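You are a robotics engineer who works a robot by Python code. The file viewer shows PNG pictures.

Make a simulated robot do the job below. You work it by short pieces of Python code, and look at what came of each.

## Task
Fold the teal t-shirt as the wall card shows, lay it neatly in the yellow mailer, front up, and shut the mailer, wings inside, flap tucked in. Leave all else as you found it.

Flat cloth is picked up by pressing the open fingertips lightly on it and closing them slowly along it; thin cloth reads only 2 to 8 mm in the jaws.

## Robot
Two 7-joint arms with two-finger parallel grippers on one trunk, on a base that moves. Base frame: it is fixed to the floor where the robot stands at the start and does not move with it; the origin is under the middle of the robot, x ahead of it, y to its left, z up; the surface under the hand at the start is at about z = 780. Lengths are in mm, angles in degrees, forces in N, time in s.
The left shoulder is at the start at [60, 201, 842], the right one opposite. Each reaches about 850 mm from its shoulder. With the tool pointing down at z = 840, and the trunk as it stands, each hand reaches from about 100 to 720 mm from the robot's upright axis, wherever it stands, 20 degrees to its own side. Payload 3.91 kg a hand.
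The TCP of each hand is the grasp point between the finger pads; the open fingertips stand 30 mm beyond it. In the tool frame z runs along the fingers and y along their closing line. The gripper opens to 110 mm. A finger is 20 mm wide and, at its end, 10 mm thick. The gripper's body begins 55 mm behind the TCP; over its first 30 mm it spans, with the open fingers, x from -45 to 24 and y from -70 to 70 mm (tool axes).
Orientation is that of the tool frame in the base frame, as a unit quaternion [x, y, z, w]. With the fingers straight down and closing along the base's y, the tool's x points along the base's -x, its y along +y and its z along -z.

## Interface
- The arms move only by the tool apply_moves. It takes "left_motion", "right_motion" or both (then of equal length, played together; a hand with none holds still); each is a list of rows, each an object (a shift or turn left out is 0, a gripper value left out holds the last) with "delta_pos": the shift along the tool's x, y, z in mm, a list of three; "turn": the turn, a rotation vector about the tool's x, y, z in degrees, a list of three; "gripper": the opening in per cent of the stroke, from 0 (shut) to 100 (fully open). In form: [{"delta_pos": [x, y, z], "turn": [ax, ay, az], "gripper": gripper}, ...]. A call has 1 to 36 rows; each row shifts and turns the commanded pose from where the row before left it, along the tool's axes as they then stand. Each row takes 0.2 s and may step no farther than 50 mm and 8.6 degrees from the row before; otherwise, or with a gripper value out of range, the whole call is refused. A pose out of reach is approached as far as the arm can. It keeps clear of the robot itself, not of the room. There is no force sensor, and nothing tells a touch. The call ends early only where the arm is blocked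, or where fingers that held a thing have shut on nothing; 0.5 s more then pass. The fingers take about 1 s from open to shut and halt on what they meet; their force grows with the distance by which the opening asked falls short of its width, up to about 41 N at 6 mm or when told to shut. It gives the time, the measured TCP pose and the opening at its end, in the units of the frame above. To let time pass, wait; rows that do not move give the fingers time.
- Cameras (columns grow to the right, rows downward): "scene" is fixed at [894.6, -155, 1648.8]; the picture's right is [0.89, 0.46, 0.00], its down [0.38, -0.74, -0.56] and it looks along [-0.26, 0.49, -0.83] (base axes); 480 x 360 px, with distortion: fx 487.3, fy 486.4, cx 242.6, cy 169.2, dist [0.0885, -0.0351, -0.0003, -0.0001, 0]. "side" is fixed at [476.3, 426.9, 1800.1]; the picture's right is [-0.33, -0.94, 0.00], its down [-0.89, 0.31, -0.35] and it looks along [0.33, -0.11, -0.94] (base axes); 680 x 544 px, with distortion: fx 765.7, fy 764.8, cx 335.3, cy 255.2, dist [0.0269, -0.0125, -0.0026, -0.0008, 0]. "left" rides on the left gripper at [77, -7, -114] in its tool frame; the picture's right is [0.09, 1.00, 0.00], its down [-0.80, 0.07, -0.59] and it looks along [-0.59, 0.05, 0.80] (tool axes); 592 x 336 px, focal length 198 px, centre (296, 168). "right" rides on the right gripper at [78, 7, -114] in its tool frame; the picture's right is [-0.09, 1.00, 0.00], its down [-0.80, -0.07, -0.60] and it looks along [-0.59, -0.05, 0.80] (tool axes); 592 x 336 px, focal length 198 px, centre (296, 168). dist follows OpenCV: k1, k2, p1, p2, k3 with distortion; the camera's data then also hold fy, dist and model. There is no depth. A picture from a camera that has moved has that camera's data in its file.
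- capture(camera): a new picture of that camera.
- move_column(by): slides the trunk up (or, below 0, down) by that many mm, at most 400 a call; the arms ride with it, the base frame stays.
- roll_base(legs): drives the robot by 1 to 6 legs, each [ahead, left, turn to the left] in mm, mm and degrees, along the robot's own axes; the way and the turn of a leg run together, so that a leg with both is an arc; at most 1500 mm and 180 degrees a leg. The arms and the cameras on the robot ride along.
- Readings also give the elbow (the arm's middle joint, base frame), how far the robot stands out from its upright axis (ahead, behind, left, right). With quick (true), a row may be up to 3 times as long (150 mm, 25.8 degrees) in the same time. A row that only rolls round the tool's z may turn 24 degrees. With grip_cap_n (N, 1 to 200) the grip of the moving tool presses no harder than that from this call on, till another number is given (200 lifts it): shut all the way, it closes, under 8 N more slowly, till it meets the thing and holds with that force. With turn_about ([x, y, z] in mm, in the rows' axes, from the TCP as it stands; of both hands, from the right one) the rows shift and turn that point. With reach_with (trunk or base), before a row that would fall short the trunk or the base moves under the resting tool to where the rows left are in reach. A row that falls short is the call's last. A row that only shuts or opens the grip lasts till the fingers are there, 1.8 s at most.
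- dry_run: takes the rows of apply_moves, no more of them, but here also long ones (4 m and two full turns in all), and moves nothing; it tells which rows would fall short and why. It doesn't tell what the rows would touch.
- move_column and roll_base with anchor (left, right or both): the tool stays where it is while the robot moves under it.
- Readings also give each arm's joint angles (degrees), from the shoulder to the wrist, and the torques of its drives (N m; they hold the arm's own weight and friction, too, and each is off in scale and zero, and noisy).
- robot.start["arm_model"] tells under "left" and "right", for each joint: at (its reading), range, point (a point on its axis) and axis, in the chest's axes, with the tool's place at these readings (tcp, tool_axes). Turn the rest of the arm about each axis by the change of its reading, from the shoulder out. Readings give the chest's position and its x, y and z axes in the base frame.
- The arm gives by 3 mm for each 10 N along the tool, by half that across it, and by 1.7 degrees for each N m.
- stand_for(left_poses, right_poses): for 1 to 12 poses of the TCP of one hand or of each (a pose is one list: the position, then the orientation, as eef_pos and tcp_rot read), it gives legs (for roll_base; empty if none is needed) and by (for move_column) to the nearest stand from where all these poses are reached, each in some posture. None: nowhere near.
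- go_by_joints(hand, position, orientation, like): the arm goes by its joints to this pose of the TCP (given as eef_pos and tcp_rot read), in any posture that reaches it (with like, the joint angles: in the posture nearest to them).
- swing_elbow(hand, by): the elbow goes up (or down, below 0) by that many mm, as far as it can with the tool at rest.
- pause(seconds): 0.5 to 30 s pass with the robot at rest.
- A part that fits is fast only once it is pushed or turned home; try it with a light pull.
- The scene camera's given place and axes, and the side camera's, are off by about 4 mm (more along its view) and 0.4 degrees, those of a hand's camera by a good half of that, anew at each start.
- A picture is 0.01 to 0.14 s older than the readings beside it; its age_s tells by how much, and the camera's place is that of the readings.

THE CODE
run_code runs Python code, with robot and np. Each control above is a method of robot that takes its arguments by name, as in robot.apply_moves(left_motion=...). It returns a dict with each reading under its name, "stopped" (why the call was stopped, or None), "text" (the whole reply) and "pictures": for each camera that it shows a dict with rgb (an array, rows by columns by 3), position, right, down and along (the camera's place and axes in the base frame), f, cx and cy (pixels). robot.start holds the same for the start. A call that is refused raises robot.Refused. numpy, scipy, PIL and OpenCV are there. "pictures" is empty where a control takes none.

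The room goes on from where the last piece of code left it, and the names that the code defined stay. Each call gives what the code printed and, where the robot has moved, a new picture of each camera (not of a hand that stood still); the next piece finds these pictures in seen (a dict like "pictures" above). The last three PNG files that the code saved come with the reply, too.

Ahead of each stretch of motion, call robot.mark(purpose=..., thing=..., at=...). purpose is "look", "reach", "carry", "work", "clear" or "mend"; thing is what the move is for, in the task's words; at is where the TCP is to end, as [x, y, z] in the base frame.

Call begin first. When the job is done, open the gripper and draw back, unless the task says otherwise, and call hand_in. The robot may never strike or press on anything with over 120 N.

Request:
begin()

```text
The code runs in /workdir/runs/start0.
clock: 0.0
left_eef_pos: [387.5, 443.4, 988.5]
left_tcp_rot: [0.001, 1.0, -0.001, 0.0]
left_gripper_width: 110.0
left_joint angles: [13.8, 6.9, -4.8, 68.5, -18.5, 97.5, -22.3]
left_joint torques: [-2.89, -12.01, 3.05, -7.62, 0.03, -0.05, -0.11]
left_elbow: [99.0, 326.0, 1153.0]
right_eef_pos: [443.6, 39.4, 973.8]
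right_tcp_rot: [0.0, 1.0, -0.001, -0.001]
right_gripper_width: 110.0
right_joint angles: [-43.9, 36.8, -4.0, 59.8, -12.9, 96.6, 40.4]
right_joint torques: [-4.51, -12.04, 1.66, -6.66, 0.26, 0.03, -0.03]
right_elbow: [206.0, -163.0, 1143.9]
trunk travel left (down, up): [-286.0, 304.0]
robot x, y, heading: [-4.4, 1.4, -0.0]
stands out: [500.0, 290.0, 510.0, 300.0]
chest position: [1.3, 0.9, 841.3]
chest axes: [[1.0, 0.0, -0.0016], [0.0, 1.0, -0.0011], [0.0016, 0.0011, 1.0]]
at 0 s; pictures: scene, right, left, side
```

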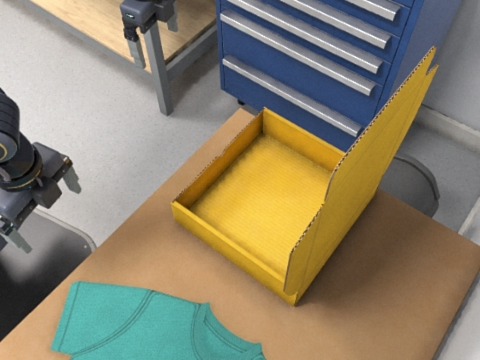

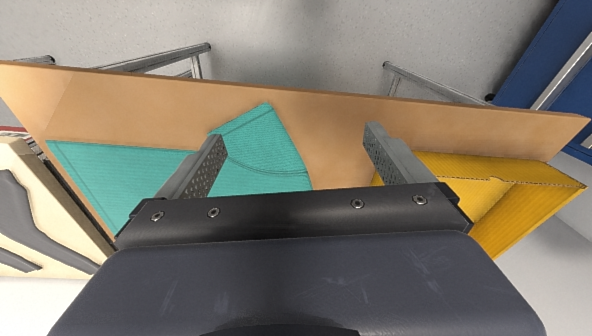

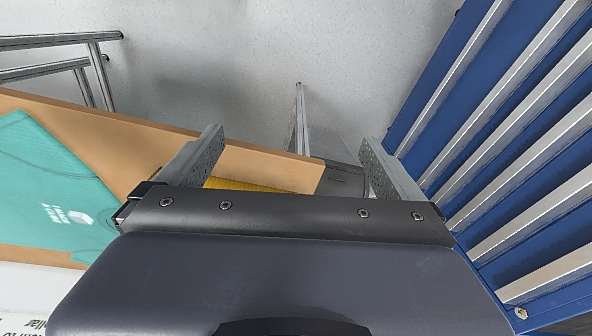

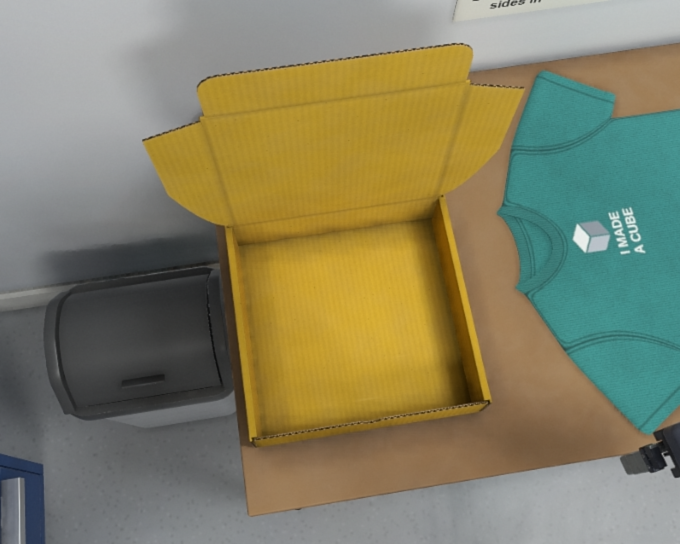

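```python
import numpy as np, cv2
from PIL import Image
print(robot.start.keys())
for k,v in robot.start.items():
    if k not in('pictures','text'): print(k,v)
P=robot.start['pictures']
for k,v in P.items():
    print(k,{a:b for a,b in v.items() if a!='rgb'},v['rgb'].shape)
def up(im,s,name):
    Image.fromarray(im).resize((int(im.shape[1]*s),int(im.shape[0]*s)),Image.LANCZOS).save(name)
up(P['side']['rgb'],2,'side.png');up(P['right']['rgb'],2.5,'right.png');up(P['left']['rgb'],2.5,'left.png')
print([m for m in dir(robot) if not m.startswith('_')])
```

```text
dict_keys(['stopped', 'text', 'clock', 'left_eef_pos', 'left_tcp_rot', 'left_gripper_width', 'left_joint angles', 'left_joint torques', 'left_elbow', 'right_eef_pos', 'right_tcp_rot', 'right_gripper_width', 'right_joint angles', 'right_joint torques', 'right_elbow', 'trunk travel left (down, up)', 'robot x, y, heading', 'stands out', 'chest position', 'chest axes', 'pictures', 'arm_model'])
stopped None
clock 0.0
left_eef_pos [387.5, 443.4, 988.5]
left_tcp_rot [0.001, 1.0, -0.001, 0.0]
left_gripper_width 110.0
left_joint angles [13.8, 6.9, -4.8, 68.5, -18.5, 97.5, -22.3]
left_joint torques [-2.89, -12.01, 3.05, -7.62, 0.03, -0.05, -0.11]
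left_elbow [99.0, 326.0, 1153.0]
right_eef_pos [443.6, 39.4, 973.8]
right_tcp_rot [0.0, 1.0, -0.001, -0.001]
right_gripper_width 110.0
right_joint angles [-43.9, 36.8, -4.0, 59.8, -12.9, 96.6, 40.4]
right_joint torques [-4.51, -12.04, 1.66, -6.66, 0.26, 0.03, -0.03]
right_elbow [206.0, -163.0, 1143.9]
trunk travel left (down, up) [-286.0, 304.0]
robot x, y, heading [-4.4, 1.4, -0.0]
stands out [500.0, 290.0, 510.0, 300.0]
chest position [1.3, 0.9, 841.3]
chest axes [[1.0, 0.0, -0.0016], [0.0, 1.0, -0.0011], [0.0016, 0.0011, 1.0]]
arm_model {'left': {'at': [13.84, 6.89, -4.79, 68.51, -18.54, 97.54, -22.25], 'range': [[-129.0, 129.0], [-84.0, 118.0], [-147.0, 147.0], [2.0, 152.0], [-164.0, 164.0], [-115.0, 115.0], [-172.0, 172.0]], 'point': [[58.9, 145.5, -150.7], [58.7, 200.5, 0.5], [70.3, 237.6, 94.2], [97.6, 324.3, 312.6], [189.2, 361.7, 326.0], [383.9, 441.1, 354.4], [384.0, 441.1, 284.4]], 'axis': [[-0.0015, 0.3419, 0.9398], [-0.2387, 0.9125, -0.3323], [-0.115, -0.3664, -0.9233], [-0.3185, 0.894, -0.3151], [-0.9177, -0.3741, -0.1339], [-0.3775, 0.926, 0.0], [-0.0025, -0.001, 1.0]], 'slides': [False, False, False, False, False, False, False], 'tcp': [384.4, 441.3, 149.4], 'tool_axes': [[-1.0, 0.0013, -0.0025], [0.0013, 1.0, 0.001], [0.0025, 0.001, -1.0]]}, 'right': {'at': [-43.88, 36.77, -3.98, 59.79, -12.86, 96.56, 40.36], 'range': [[-129.0, 129.0], [-84.0, 118.0], [-147.0, 147.0], [2.0, 152.0], [-164.0, 164.0], [-115.0, 115.0], [-172.0, 172.0]], 'point': [[58.9, -147.0, -151.0], [58.7, -202.3, 0.1], [102.3, -190.7, 90.9], [204.1, -163.7, 302.8], [279.6, -99.5, 314.4], [440.0, 37.1, 339.2], [440.2, 37.2, 269.2]], 'axis': [[0.0015, 0.3439, -0.939], [-0.6935, 0.6769, 0.2468], [0.4301, 0.1141, 0.8955], [-0.6517, 0.7258, 0.2205], [0.7564, 0.6437, 0.1166], [-0.6481, 0.7616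, -0.0006], [0.0022, 0.001, -1.0]], 'slides': [False, False, False, False, False, False, False], 'tcp': [440.5, 37.3, 134.2], 'tool_axes': [[-1.0, -0.0007, -0.0022], [-0.0007, 1.0, 0.001], [0.0022, 0.001, -1.0]]}}
scene {'position': array([ 894.6, -155. , 1648.8]), 'right': array([0.8885, 0.4588, 0.    ]), 'down': array([ 0.3813, -0.7385, -0.5561]), 'along': array([-0.2551,  0.4941, -0.8311]), 'f': 487.3, 'cx': 242.6, 'cy': 169.2, 'fy': 486.4, 'dist': array([ 0.0885, -0.0351, -0.0003, -0.0001,  0.    ]), 'model': 'radial', 'age_s': 0.05} (360, 480, 3)
right {'position': array([ 364.7,   46.9, 1087.9]), 'right': array([ 0.0865,  0.9963, -0.0013]), 'down': array([ 0.8013, -0.0687,  0.5943]), 'along': array([ 0.5921, -0.0524, -0.8042]), 'f': 198.3, 'cx': 296.0, 'cy': 168.0, 'age_s': 0.049} (336, 592, 3)
left {'position': array([ 309.4,  437.1, 1101.3]), 'right': array([-0.0875,  0.9961, -0.0012]), 'down': array([0.8011, 0.0711, 0.5944]), 'along': array([ 0.5922,  0.051 , -0.8042]), 'f': 198.3, 'cx': 296.0, 'cy': 168.0, 'age_s': 0.05} (336, 592, 3)
side {'position': array([ 476.3,  426.9, 1800.1]), 'right': array([-0.3281, -0.9446,  0.    ]), 'down': array([-0.8865,  0.308 , -0.3453]), 'along': array([ 0.3262, -0.1133, -0.9385]), 'f': 765.7, 'cx': 335.3, 'cy': 255.2, 'fy': 764.8, 'dist': array([ 0.0269, -0.0125, -0.0026, -0.0008,  0.    ]), 'model': 'radial', 'age_s': 0.033} (544, 680, 3)
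['Refused', 'start']
at 0 s; pictures: side.png, right.png, left.png
```

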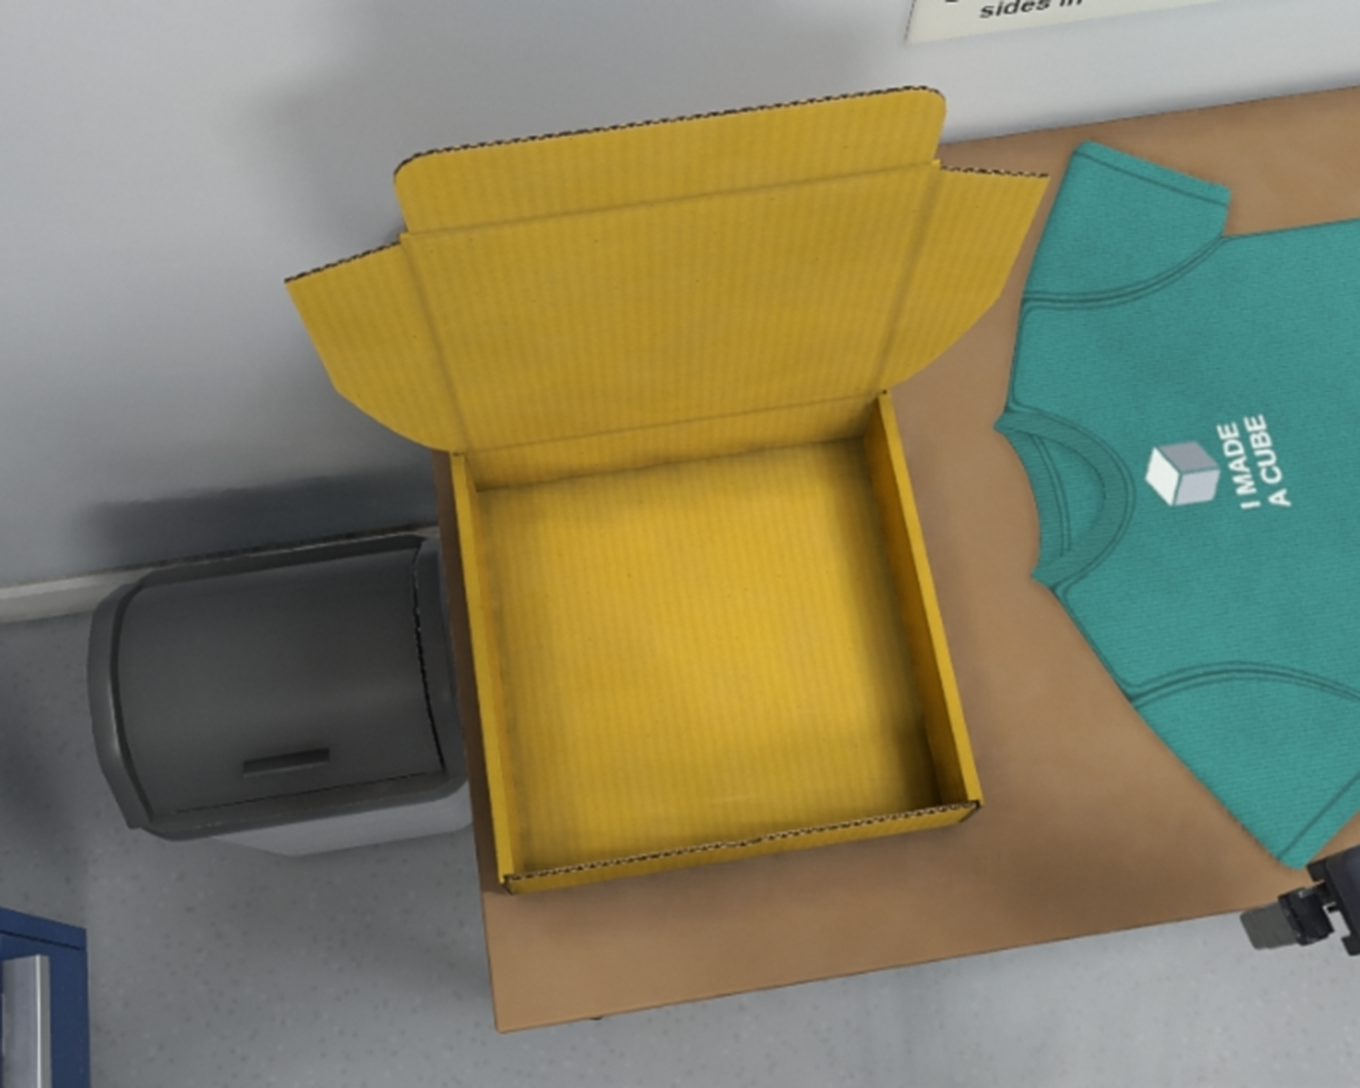

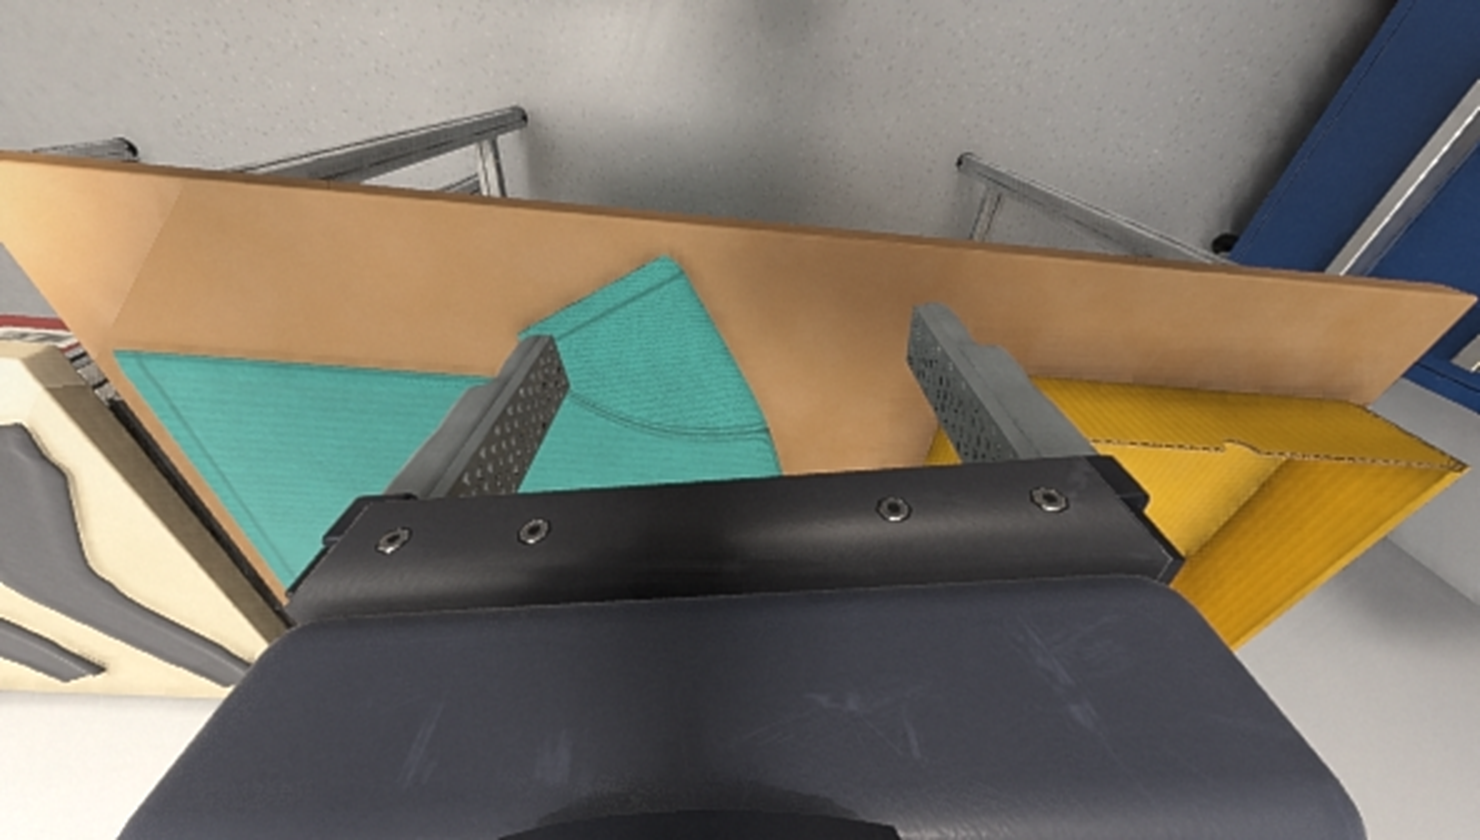

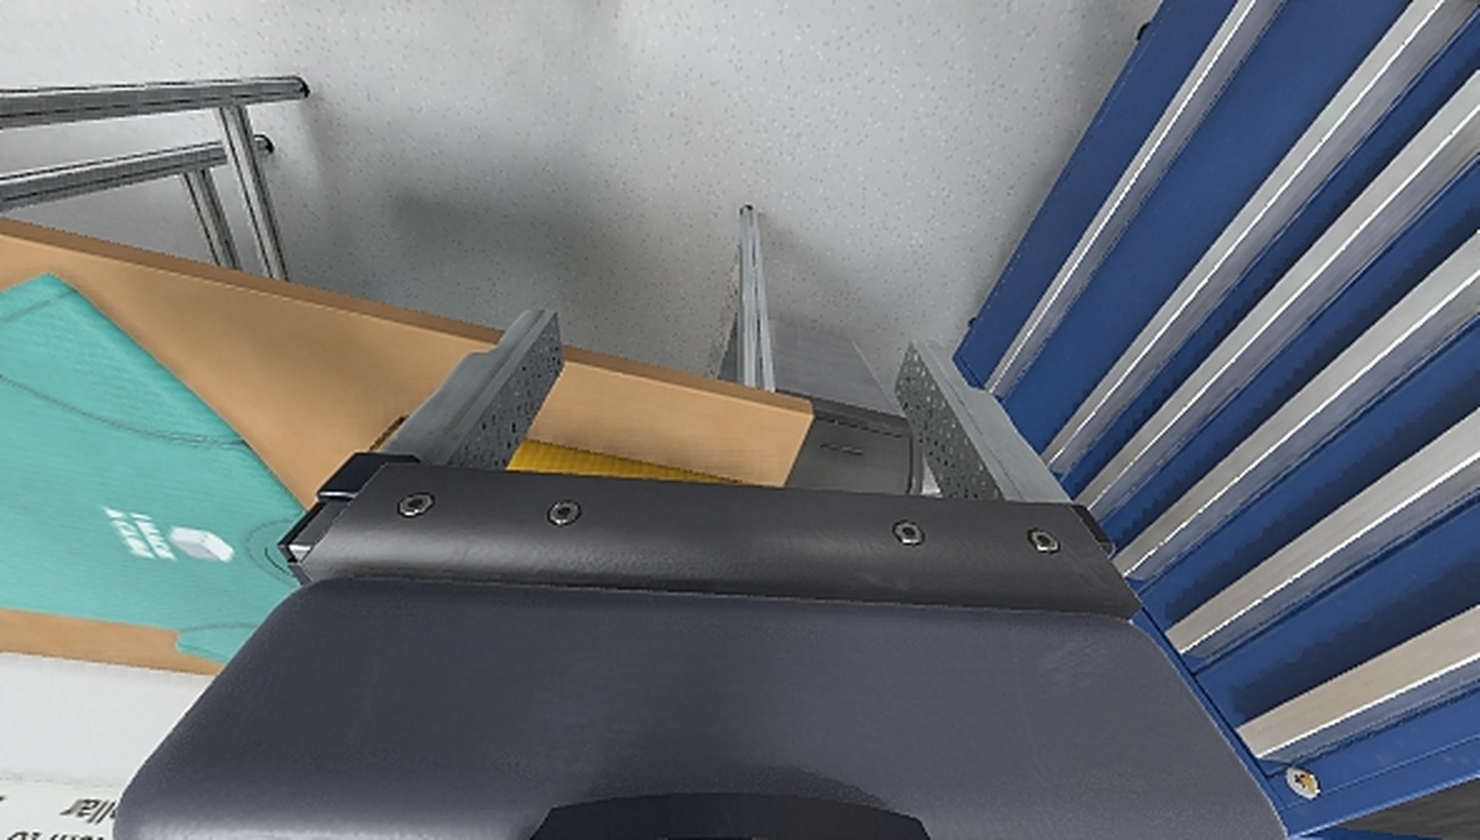

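```python
from scipy.spatial.transform import Rotation as R, Slerp
from scipy.optimize import least_squares
np.set_printoptions(precision=1,suppress=True,linewidth=160)
def camK(c): return np.array([[c['f'],0,c['cx']],[0,c.get('fy',c['f']),c['cy']],[0,0,1.]])
def camR(c): return np.array([c['right'],c['down'],c['along']])
def proj(c,X):
    X=np.asarray(X,float); sh=X.shape[:-1]
    Y=(X.reshape(-1,3)-c['position'])@camR(c).T
    z=np.where(Y[:,2]>1,Y[:,2],np.nan)
    x=Y[:,0]/z;y=Y[:,1]/z
    if 'dist' in c:
        k1,k2,p1,p2,k3=c['dist'];r2=x*x+y*y
        bad=r2>1.0
        f=1+k1*r2+k2*r2*r2+k3*r2**3
        x,y=x*f+2*p1*x*y+p2*(r2+2*x*x),y*f+p1*(r2+2*y*y)+2*p2*x*y
        x=np.where(bad,np.nan,x)
    return np.stack([x*c['f']+c['cx'],y*c.get('fy',c['f'])+c['cy']],-1).reshape(sh+(2,))
def ray(c,uv):
    p=cv2.undistortPoints(np.array([[uv]],float),camK(c),np.asarray(c.get('dist',np.zeros(5)),float))[0,0]
    d=camR(c).T@np.array([p[0],p[1],1]);return d/np.linalg.norm(d)
def onz(c,uv,z):
    d=ray(c,uv);return c['position']+d*(z-c['position'][2])/d[2]
def onplane(c,uv,p0,n):
    d=ray(c,uv);return c['position']+d*(np.dot(np.array(p0)-c['position'],n))/np.dot(d,n)
def tri(*obs):
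    A=np.zeros((3,3));b=np.zeros(3)
    for c,uv in obs:
        d=ray(c,uv);M=np.eye(3)-np.outer(d,d);A+=M;b+=M@c['position']
    X=np.linalg.solve(A,b)
    return X,[np.round(proj(c,X)-uv,1) for c,uv in obs]
def ortho(c,z,xr=(300,1200),yr=(-800,600),s=1.0,grid=100):
    # picture: up = +x, left = +y
    xs=np.arange(xr[1],xr[0],-1/s);ys=np.arange(yr[1],yr[0],-1/s)
    X,Y=np.meshgrid(xs,ys,indexing='ij')
    uv=proj(c,np.stack([X,Y,np.full_like(X,z)],-1)).astype(np.float32)
    uv=np.nan_to_num(uv,nan=-99)
    im=cv2.remap(c['rgb'],uv[...,0],uv[...,1],cv2.INTER_CUBIC).copy()
    if grid:
        ov=im.copy()
        for x in range(int(np.ceil(xr[0]/grid)*grid),int(xr[1]),grid):
            r=int((xr[1]-x)*s);cv2.line(ov,(0,r),(im.shape[1],r),(255,255,255),1);cv2.putText(im,str(x),(2,r-2),0,.45,(255,0,0),1);cv2.putText(ov,str(x),(2,r-2),0,.45,(255,0,0),1)
        for y in range(int(np.ceil(yr[0]/grid)*grid),int(yr[1]),grid):
            r=int((yr[1]-y)*s);cv2.line(ov,(r,0),(r,im.shape[0]),(255,255,255),1);cv2.putText(im,str(y),(r+2,12),0,.45,(255,0,0),1);cv2.putText(ov,str(y),(r+2,12),0,.45,(255,0,0),1)
        im=cv2.addWeighted(im,.7,ov,.3,0)
    return im
def save(im,n): Image.fromarray(im).save(n)
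save(ortho(P['side'],780),'o1.png');save(ortho(P['right'],780),'o2.png');save(ortho(P['left'],780),'o3.png')
```

```text
at 0 s; pictures: o1.png, o2.png, o3.png
```

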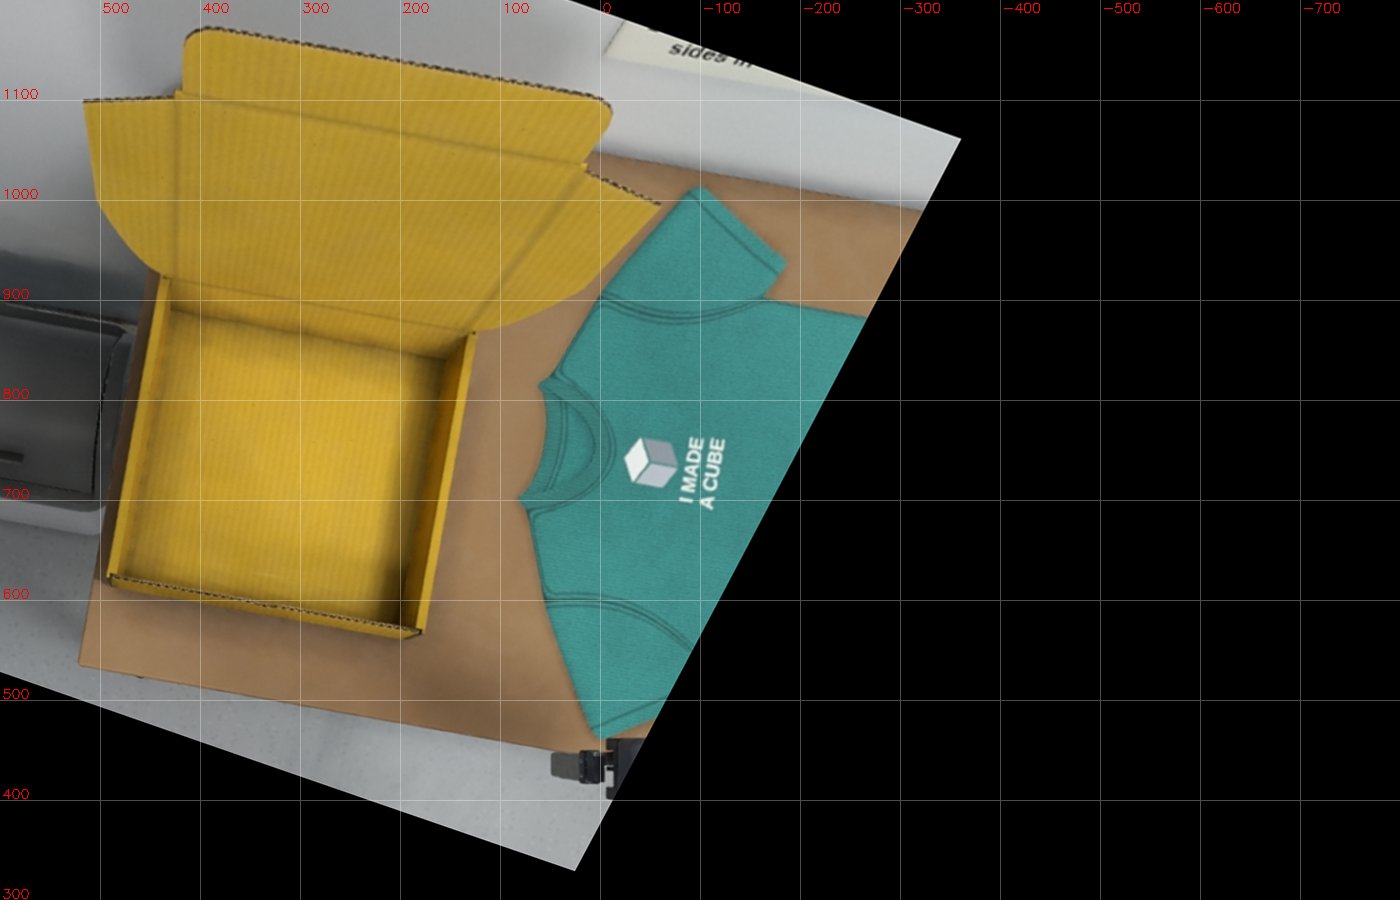

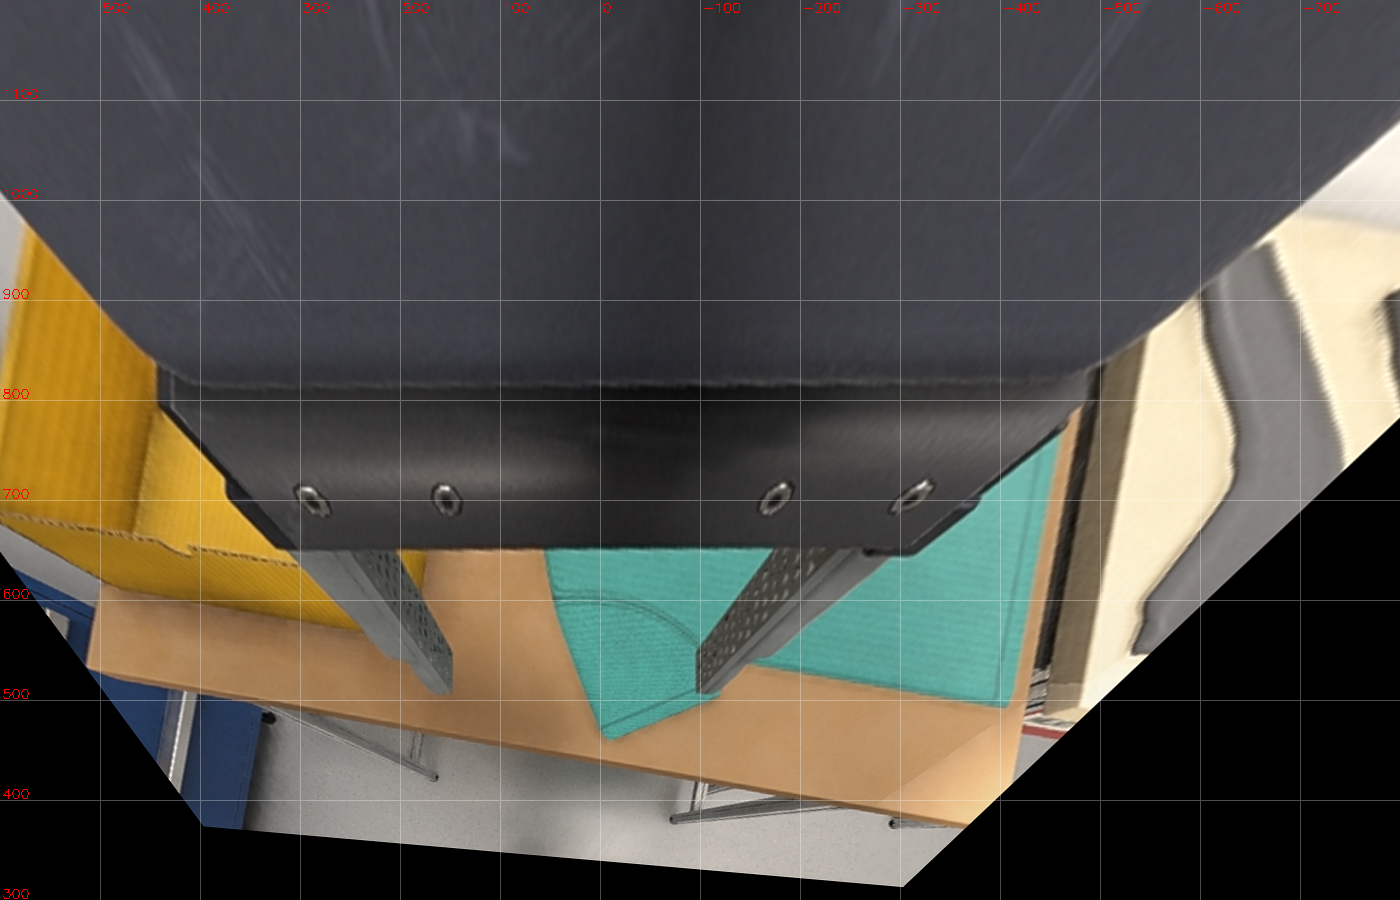

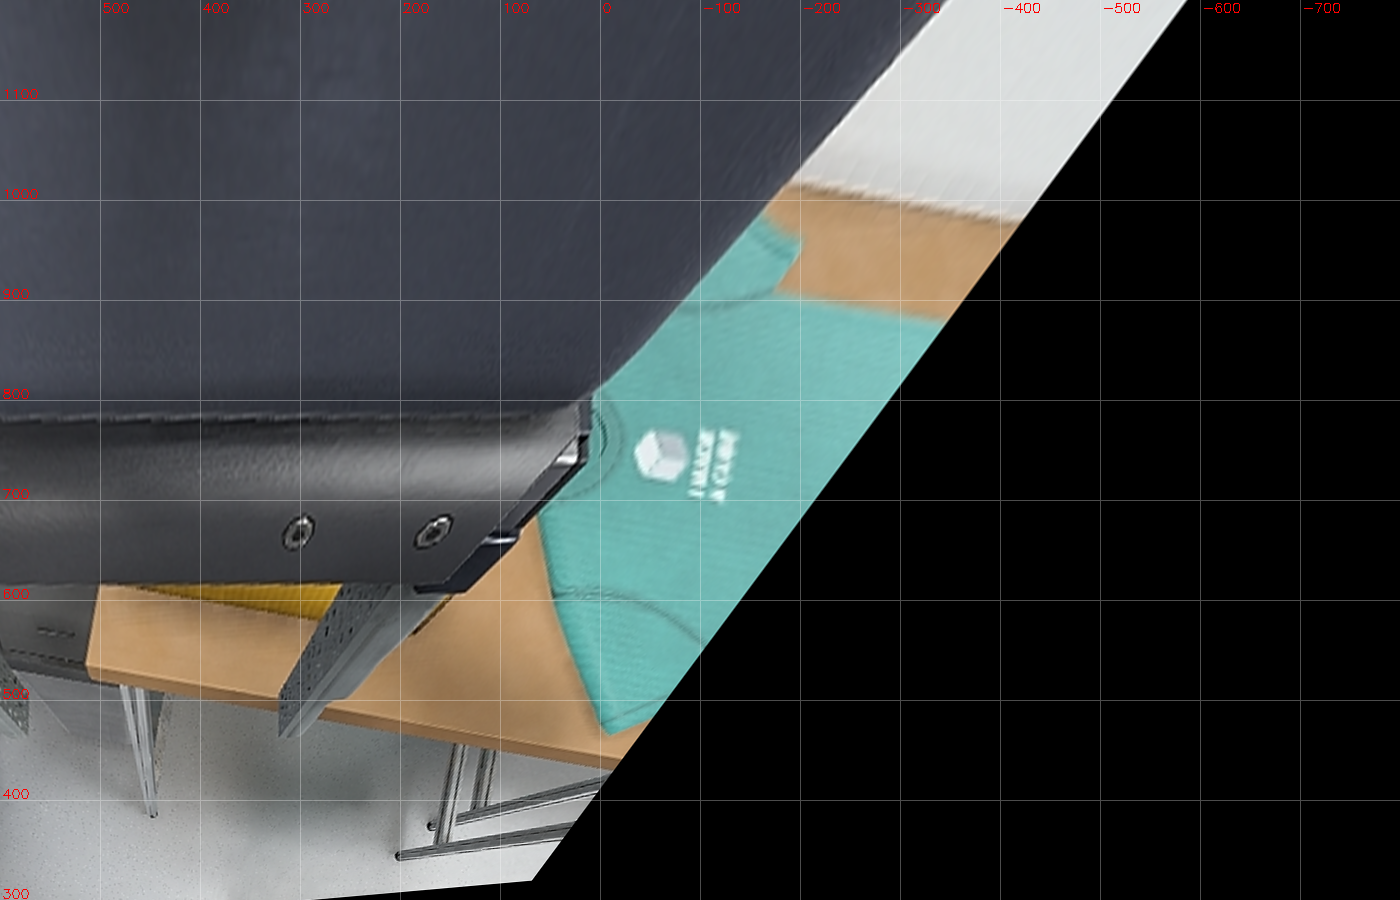

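```python
def Rz(a): return R.from_euler('z',a,degrees=True)
def Ry(a): return R.from_euler('y',a,degrees=True)
def Rx(a): return R.from_euler('x',a,degrees=True)
DOWN=R.from_quat([0,1,0,0])
state={'last':robot.start}
cmd={h:[np.array(robot.start[h+'_eef_pos']),R.from_quat(robot.start[h+'_tcp_rot'])] for h in('left','right')}
def meas(h): 
    r=state['last'];return np.array(r[h+'_eef_pos']),R.from_quat(r[h+'_tcp_rot'])
def sync(*hs):
    for h in hs or ('left','right'): cmd[h]=list(meas(h))
def to_rows(h,poses,start=None):
    p,r=start or cmd[h];rows=[]
    for q in poses:
        p2,r2=np.array(q[0],float),q[1]
        row={'delta_pos':[float(x) for x in r.inv().apply(p2-p)],'turn':[float(x) for x in np.degrees((r.inv()*r2).as_rotvec())]}
        if len(q)>2 and q[2] is not None: row['gripper']=float(q[2])
        rows.append(row);p,r=p2,r2
    return rows
def nsteps(a,b,v=45,w=8):
    return max(1,int(np.ceil(max(np.linalg.norm(np.array(b[0])-a[0])/v,np.degrees((a[1].inv()*b[1]).magnitude())/w)-1e-6)))
def seg(a,b,n=None,v=45,w=8,g=None):
    n=n or nsteps(a,b,v,w)
    rv=(a[1].inv()*b[1]).as_rotvec()
    return [(np.array(a[0])+(np.array(b[0])-a[0])*i/n,a[1]*R.from_rotvec(rv*i/n),g) for i in range(1,n+1)]
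def show(r):
    print('t',r['clock'],'stopped:',r['stopped'],'| base',r['robot x, y, heading'],'chest',r['chest position'],'out',r['stands out'])
    for h in('left','right'):
        p=np.array(r[h+'_eef_pos']);q=R.from_quat(r[h+'_tcp_rot'])
        print(' ',h,p,'err',p-cmd[h][0],'rot err %.1f'%np.degrees((q.inv()*cmd[h][1]).magnitude()),'w',r[h+'_gripper_width'],'J',r[h+'_joint angles'],'T',r[h+'_joint torques'],'elb',r[h+'_elbow'])
def go(left=None,right=None,**kw):
    n=max(len(left or []),len(right or []));args={}
    for h,ps in(('left',left),('right',right)):
        if ps:
            ps=list(ps)+[(ps[-1][0],ps[-1][1],None)]*(n-len(ps))
            args[h+'_motion']=to_rows(h,ps)
    r=robot.apply_moves(**args,**kw);state['last']=r
    for h,ps in(('left',left),('right',right)):
        if ps: cmd[h]=[np.array(ps[-1][0],float),ps[-1][1]]
    show(r)
    if r['stopped']: print(r['text'])
    return r
def dry(left=None,right=None,**kw):
    n=max(len(left or []),len(right or []));args={}
    for h,ps in(('left',left),('right',right)):
        if ps:
            ps=list(ps)+[(ps[-1][0],ps[-1][1],None)]*(n-len(ps))
            args[h+'_motion']=to_rows(h,ps)
    r=robot.dry_run(**args,**kw);print(r['text']);return r
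n_w=np.array([.984,-.177,0])
print(onplane(P['side'],(453,21),[1050,10,0],n_w), onplane(P['left'],(0,290),[1050,10,0],n_w))
tgt=(np.array([500,-100,1130.]),Rz(-10)*Ry(-52)*DOWN)
print(tgt[1].as_matrix())
ps=seg(cmd['right'],tgt)
r=dry(right=ps);print(len(ps),r.keys())
```

```text
[1057.6   52.4  912.9] [ 987.2 -339.1  857.8]
[[-0.6  0.2  0.8]
 [ 0.1  1.  -0.1]
 [-0.8  0.  -0.6]]
every row is in reach
7 dict_keys(['stopped', 'text', 'every row is in reach', 'pictures'])
at 0 s; pictures: scene, side
```

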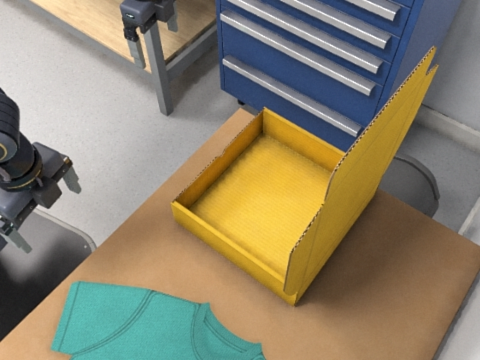

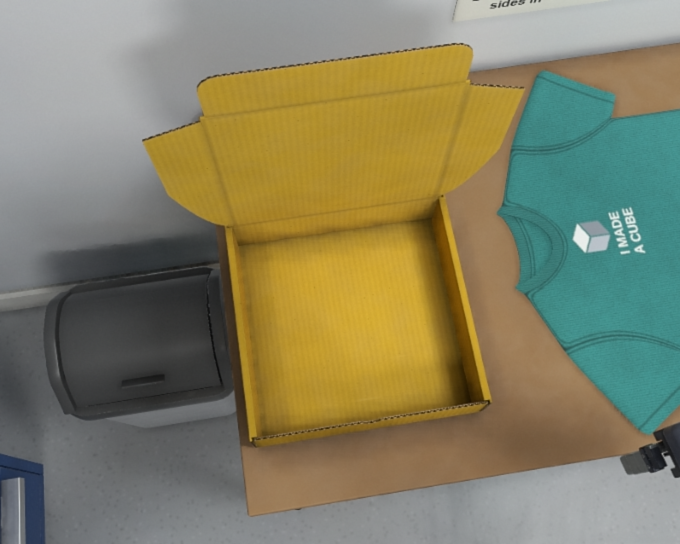

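```python
tgt=(np.array([620,-130,1130.]),Rz(-10)*Ry(-58)*DOWN)
ps=seg(cmd['right'],tgt,w=7)
robot.mark(purpose='look',thing='wall card',at=list(tgt[0]))
r=go(right=ps)
c=r['pictures']['right'];look1=c
up(np.ascontiguousarray(c['rgb'][::-1,::-1]),2.5,'right.png')
```

```text
t 3.0 stopped: None | base [-4.4, 1.4, -0.0] chest [1.3, 0.6, 841.3] out [660.0, 290.0, 510.0, 300.0]
  left [387.6 443.7 988.5] err [0.1 0.3 0. ] rot err 0.1 w 110.0 J [13.9, 7.0, -4.8, 68.3, -18.5, 97.6, -22.4] T [-3.0, -11.96, 2.96, -7.57, 0.02, -0.12, -0.08] elb [100.0, 326.0, 1153.0]
  right [ 619.1 -130.9 1130.7] err [-0.9 -0.9  0.7] rot err 0.1 w 110.0 J [-40.9, 25.0, -16.9, 59.7, -45.1, 56.3, 39.3] T [-5.24, -9.46, 1.72, -7.27, -0.24, -0.65, -0.04] elb [168.0, -219.0, 1161.0]
Traceback (most recent call last):
  File "code4", line 6, in <module>
    c=r['pictures']['right'];look1=c
      ~~~~~~~~~~~~~^^^^^^^^^
KeyError: 'right'
at 3 s; pictures: scene, right, side
```

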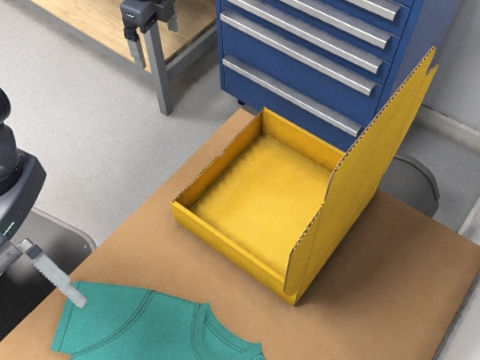

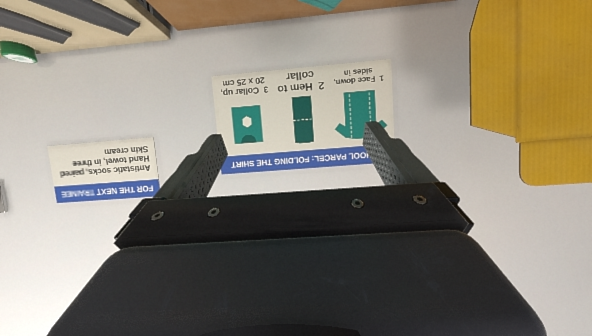

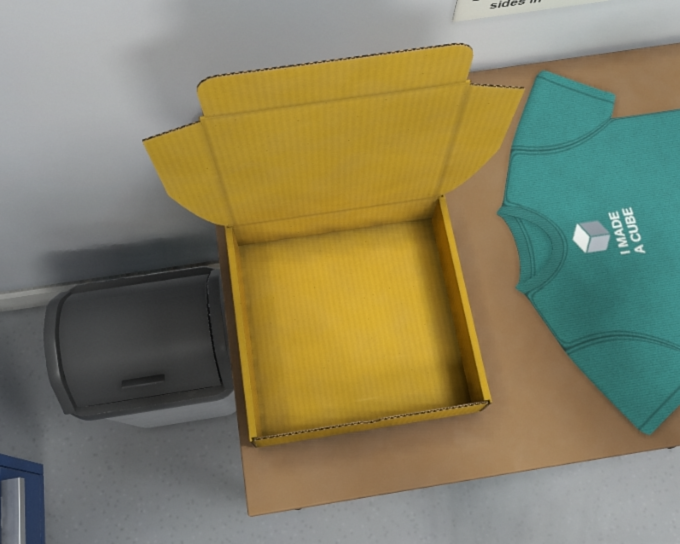

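```python
look1=seen['right'];S1=dict(seen)
im=np.ascontiguousarray(look1['rgb'][::-1,::-1])
up(im[140:290,180:400],6,'card.png'); up(im,2.5,'right.png')
print(r['pictures'].keys())
```

```text
dict_keys([])
at 3 s; pictures: card.png, right.png
```

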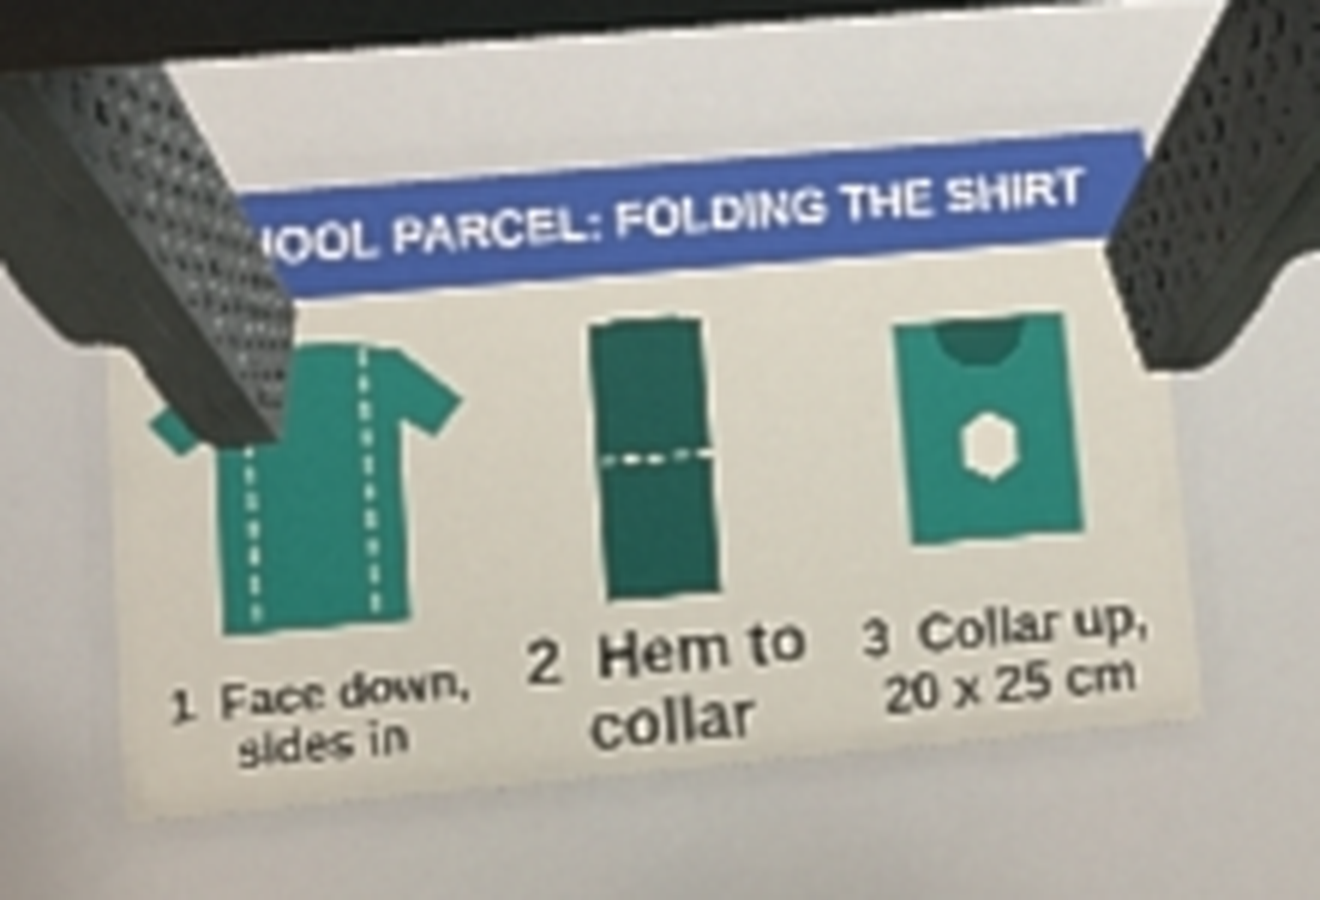

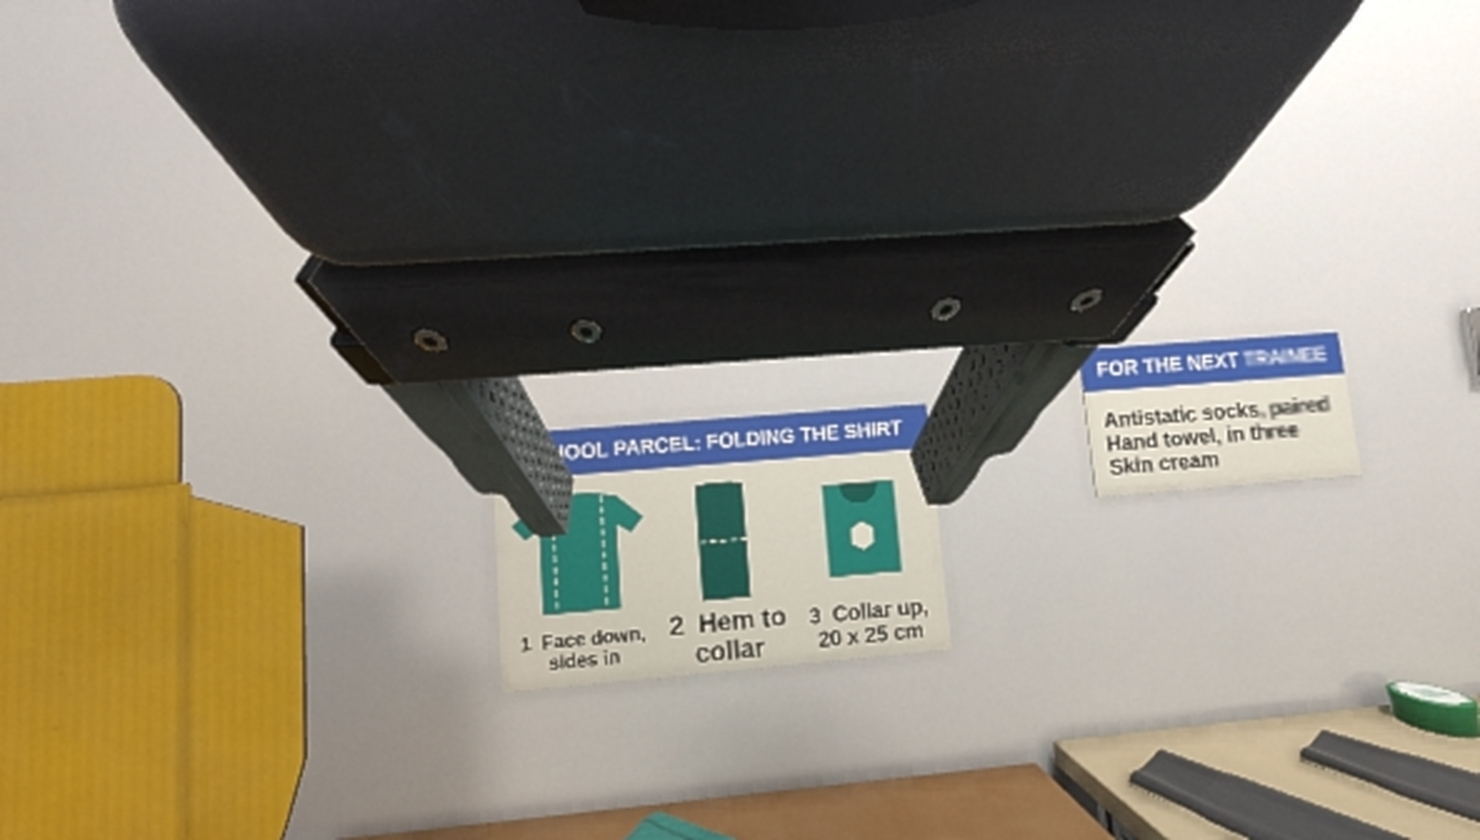

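```python
def crop(c,box,s,name=None,grid=10):
    x0,y0,x1,y1=box
    im=cv2.resize(c['rgb'][y0:y1,x0:x1],None,fx=s,fy=s,interpolation=cv2.INTER_CUBIC)
    for x in range(int(np.ceil(x0/grid)*grid),x1,grid):
        X=int((x-x0+.5)*s);cv2.line(im,(X,0),(X,6),(255,0,0),1)
        if x%(2*grid)==0: cv2.putText(im,str(x),(X-12,18),0,.4,(255,0,0),1)
    for y in range(int(np.ceil(y0/grid)*grid),y1,grid):
        Y=int((y-y0+.5)*s);cv2.line(im,(0,Y),(6,Y),(255,0,0),1)
        if y%(2*grid)==0: cv2.putText(im,str(y),(8,Y+4),0,.4,(255,0,0),1)
    if name: save(im,name)
    return im
print('sleeve tip',tri((P['side'],(647,433.5)),(P['right'],(266.5,101.5)),(P['left'],(19.5,109)),(P['scene'],(73,281.5))))
print('table FL corner',tri((P['side'],(249,515.5)),(P['right'],(591,118)),(P['left'],(324.5,166)),(P['scene'],(241,108.5))))
print('collar near tip',tri((P['side'],(515.5,288)),(P['scene'],(208,303))))
print('collar far tip',tri((P['side'],(497,213)),(P['scene'],(261,343))))
for n,c,uv in [('footL',P['left'],(122,35)),('footL2',P['left'],(107,58)),('foot3',P['left'],(299,83)),('footR1',P['right'],(208,47)),('footR2',P['right'],(385,64)),('footR3',P['right'],(52,60)),('cab',P['right'],(490,97)),('cab',P['left'],(457,12)),('cab',P['left'],(389,130))]:
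    print(n,onz(c,uv,0))
for z in (0,100,200,300): print('base',z,[onz(P['scene'],uv,z) for uv in [(95,250),(85,235),(45,213)]])
crop(P['scene'],(0,0,480,360),3,'scene.png',20)
crop(S1['side'],(420,40,680,460),3,'side.png',10)
```

```text
sleeve tip (array([463. ,  -3.5, 780. ]), [array([ 3.3, -1.4]), array([2.9, 1.7]), array([ 2.3, -1.2]), array([-1.5,  0.1])])
table FL corner (array([538.6, 519.4, 772.8]), [array([ 1.3, -2.5]), array([-4.2,  1.9]), array([ 2.1, -0.9]), array([-1.3, -1.3])])
collar near tip (array([704. ,  78. , 768.9]), [array([0.4, 0.2]), array([ 0.4, -0. ])])
collar far tip (array([819.5,  58.3, 770.1]), [array([-0.5, -0.4]), array([-0.5,  0.1])])
footL [ 430.1 -360.8    0. ]
footL2 [ 534.2 -474.7    0. ]
foot3 [566.8 474.1   0. ]
footR1 [ 425.1 -375.3    0. ]
footR2 [570.  466.7   0. ]
footR3 [  412.3 -1151.7     0. ]
cab [ 781.2 1058.6    0. ]
cab [ 215.  1132.6    0. ]
cab [ 786.1 1041.9    0. ]
base 0 [array([ 74.6, 264.9,   0. ]), array([  5.2, 297. ,   0. ]), array([-185. ,  303.7,    0. ])]
base 100 [array([124.3, 239.5, 100. ]), array([ 59.2, 269.6, 100. ]), array([-119.5,  275.9,  100. ])]
base 200 [array([174., 214., 200.]), array([113.1, 242.2, 200. ]), array([-54.1, 248.1, 200. ])]
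base 300 [array([223.8, 188.5, 300. ]), array([167.1, 214.8, 300. ]), array([ 11.4, 220.3, 300. ])]
at 3 s; pictures: scene.png, side.png
```

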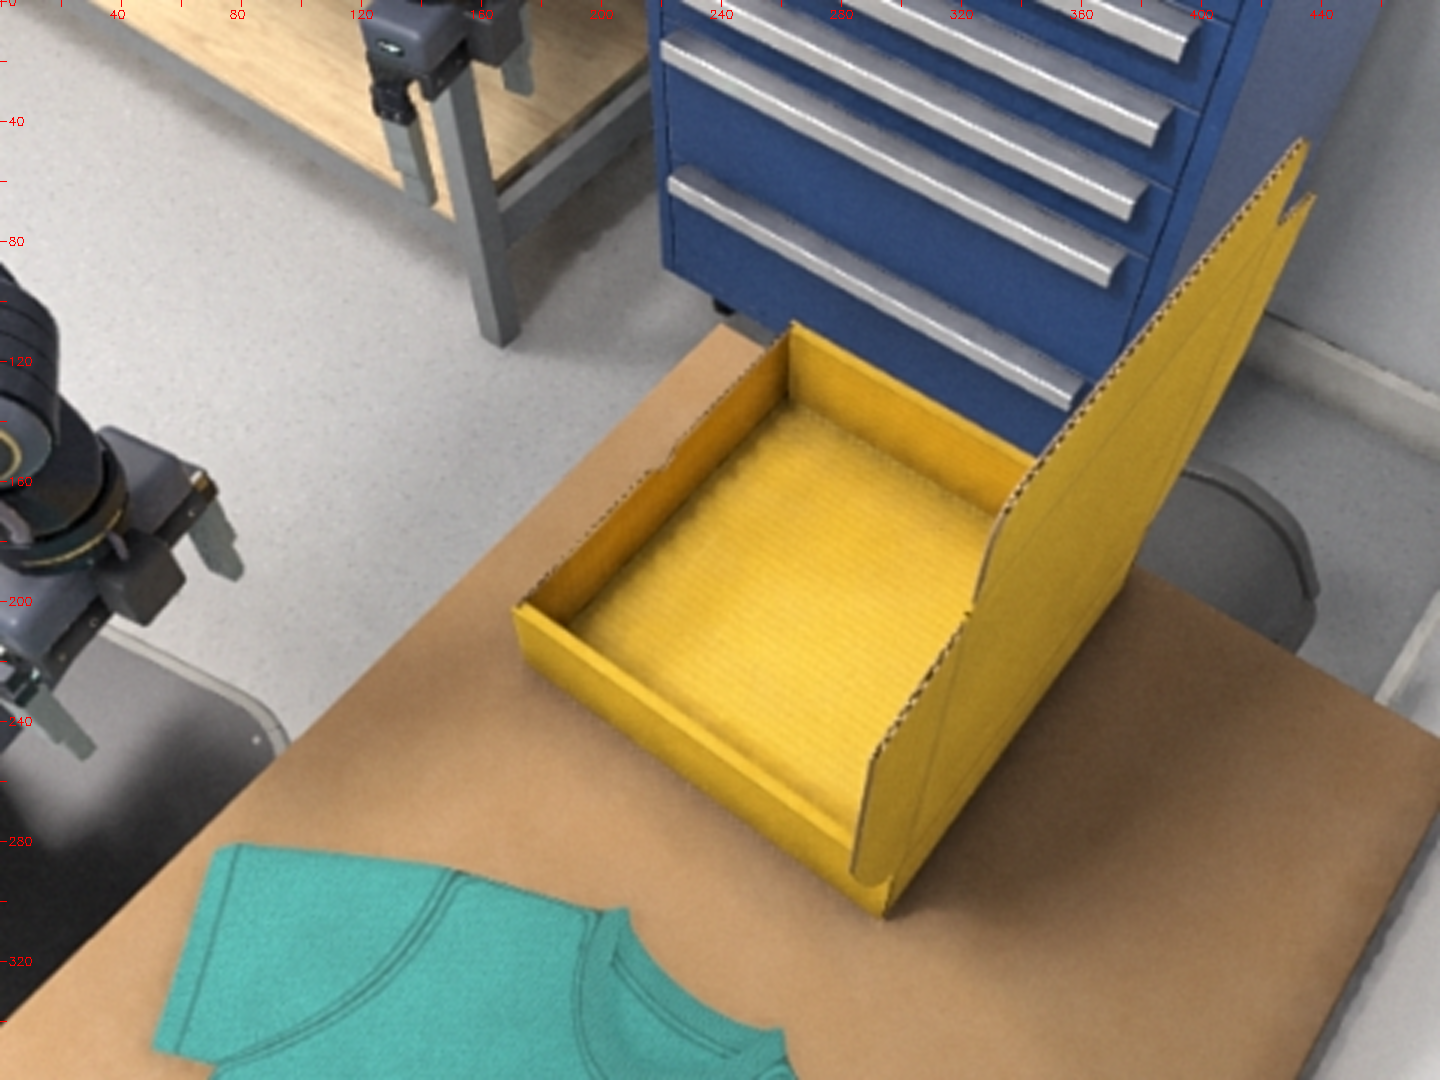

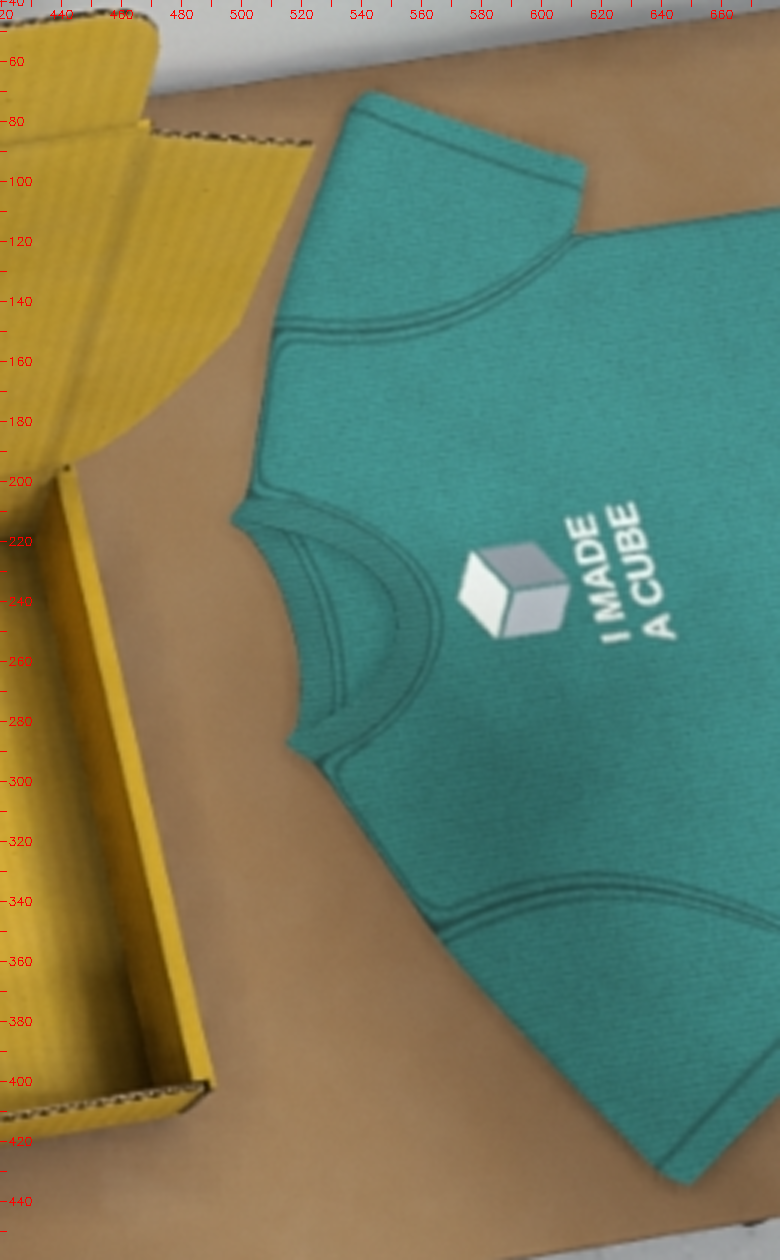

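```python
def tile(ims,name,cols=2):
    h=max(i.shape[0] for i in ims);w=max(i.shape[1] for i in ims)
    rows=int(np.ceil(len(ims)/cols));o=np.zeros((rows*h,cols*w,3),np.uint8)
    for k,i in enumerate(ims): o[(k//cols)*h:(k//cols)*h+i.shape[0],(k%cols)*w:(k%cols)*w+i.shape[1]]=i
    save(o,name)
tile([crop(P['scene'],(110,0,190,80),6),crop(P['scene'],(10,170,90,260),6),crop(P['side'],(600,420,680,490),6),crop(S1['scene'],(20,240,100,320),6)],'a.png')
tile([crop(P['right'],(195,90,325,200),6),crop(P['left'],(0,90,130,280),5)],'b.png')
tile([crop(P['side'],(130,30,370,260),3),crop(P['side'],(340,30,580,260),3),crop(P['side'],(200,360,440,530),3),crop(P['side'],(340,360,580,530),3)],'c.png')
```

```text
at 3 s; pictures: a.png, b.png, c.png
```

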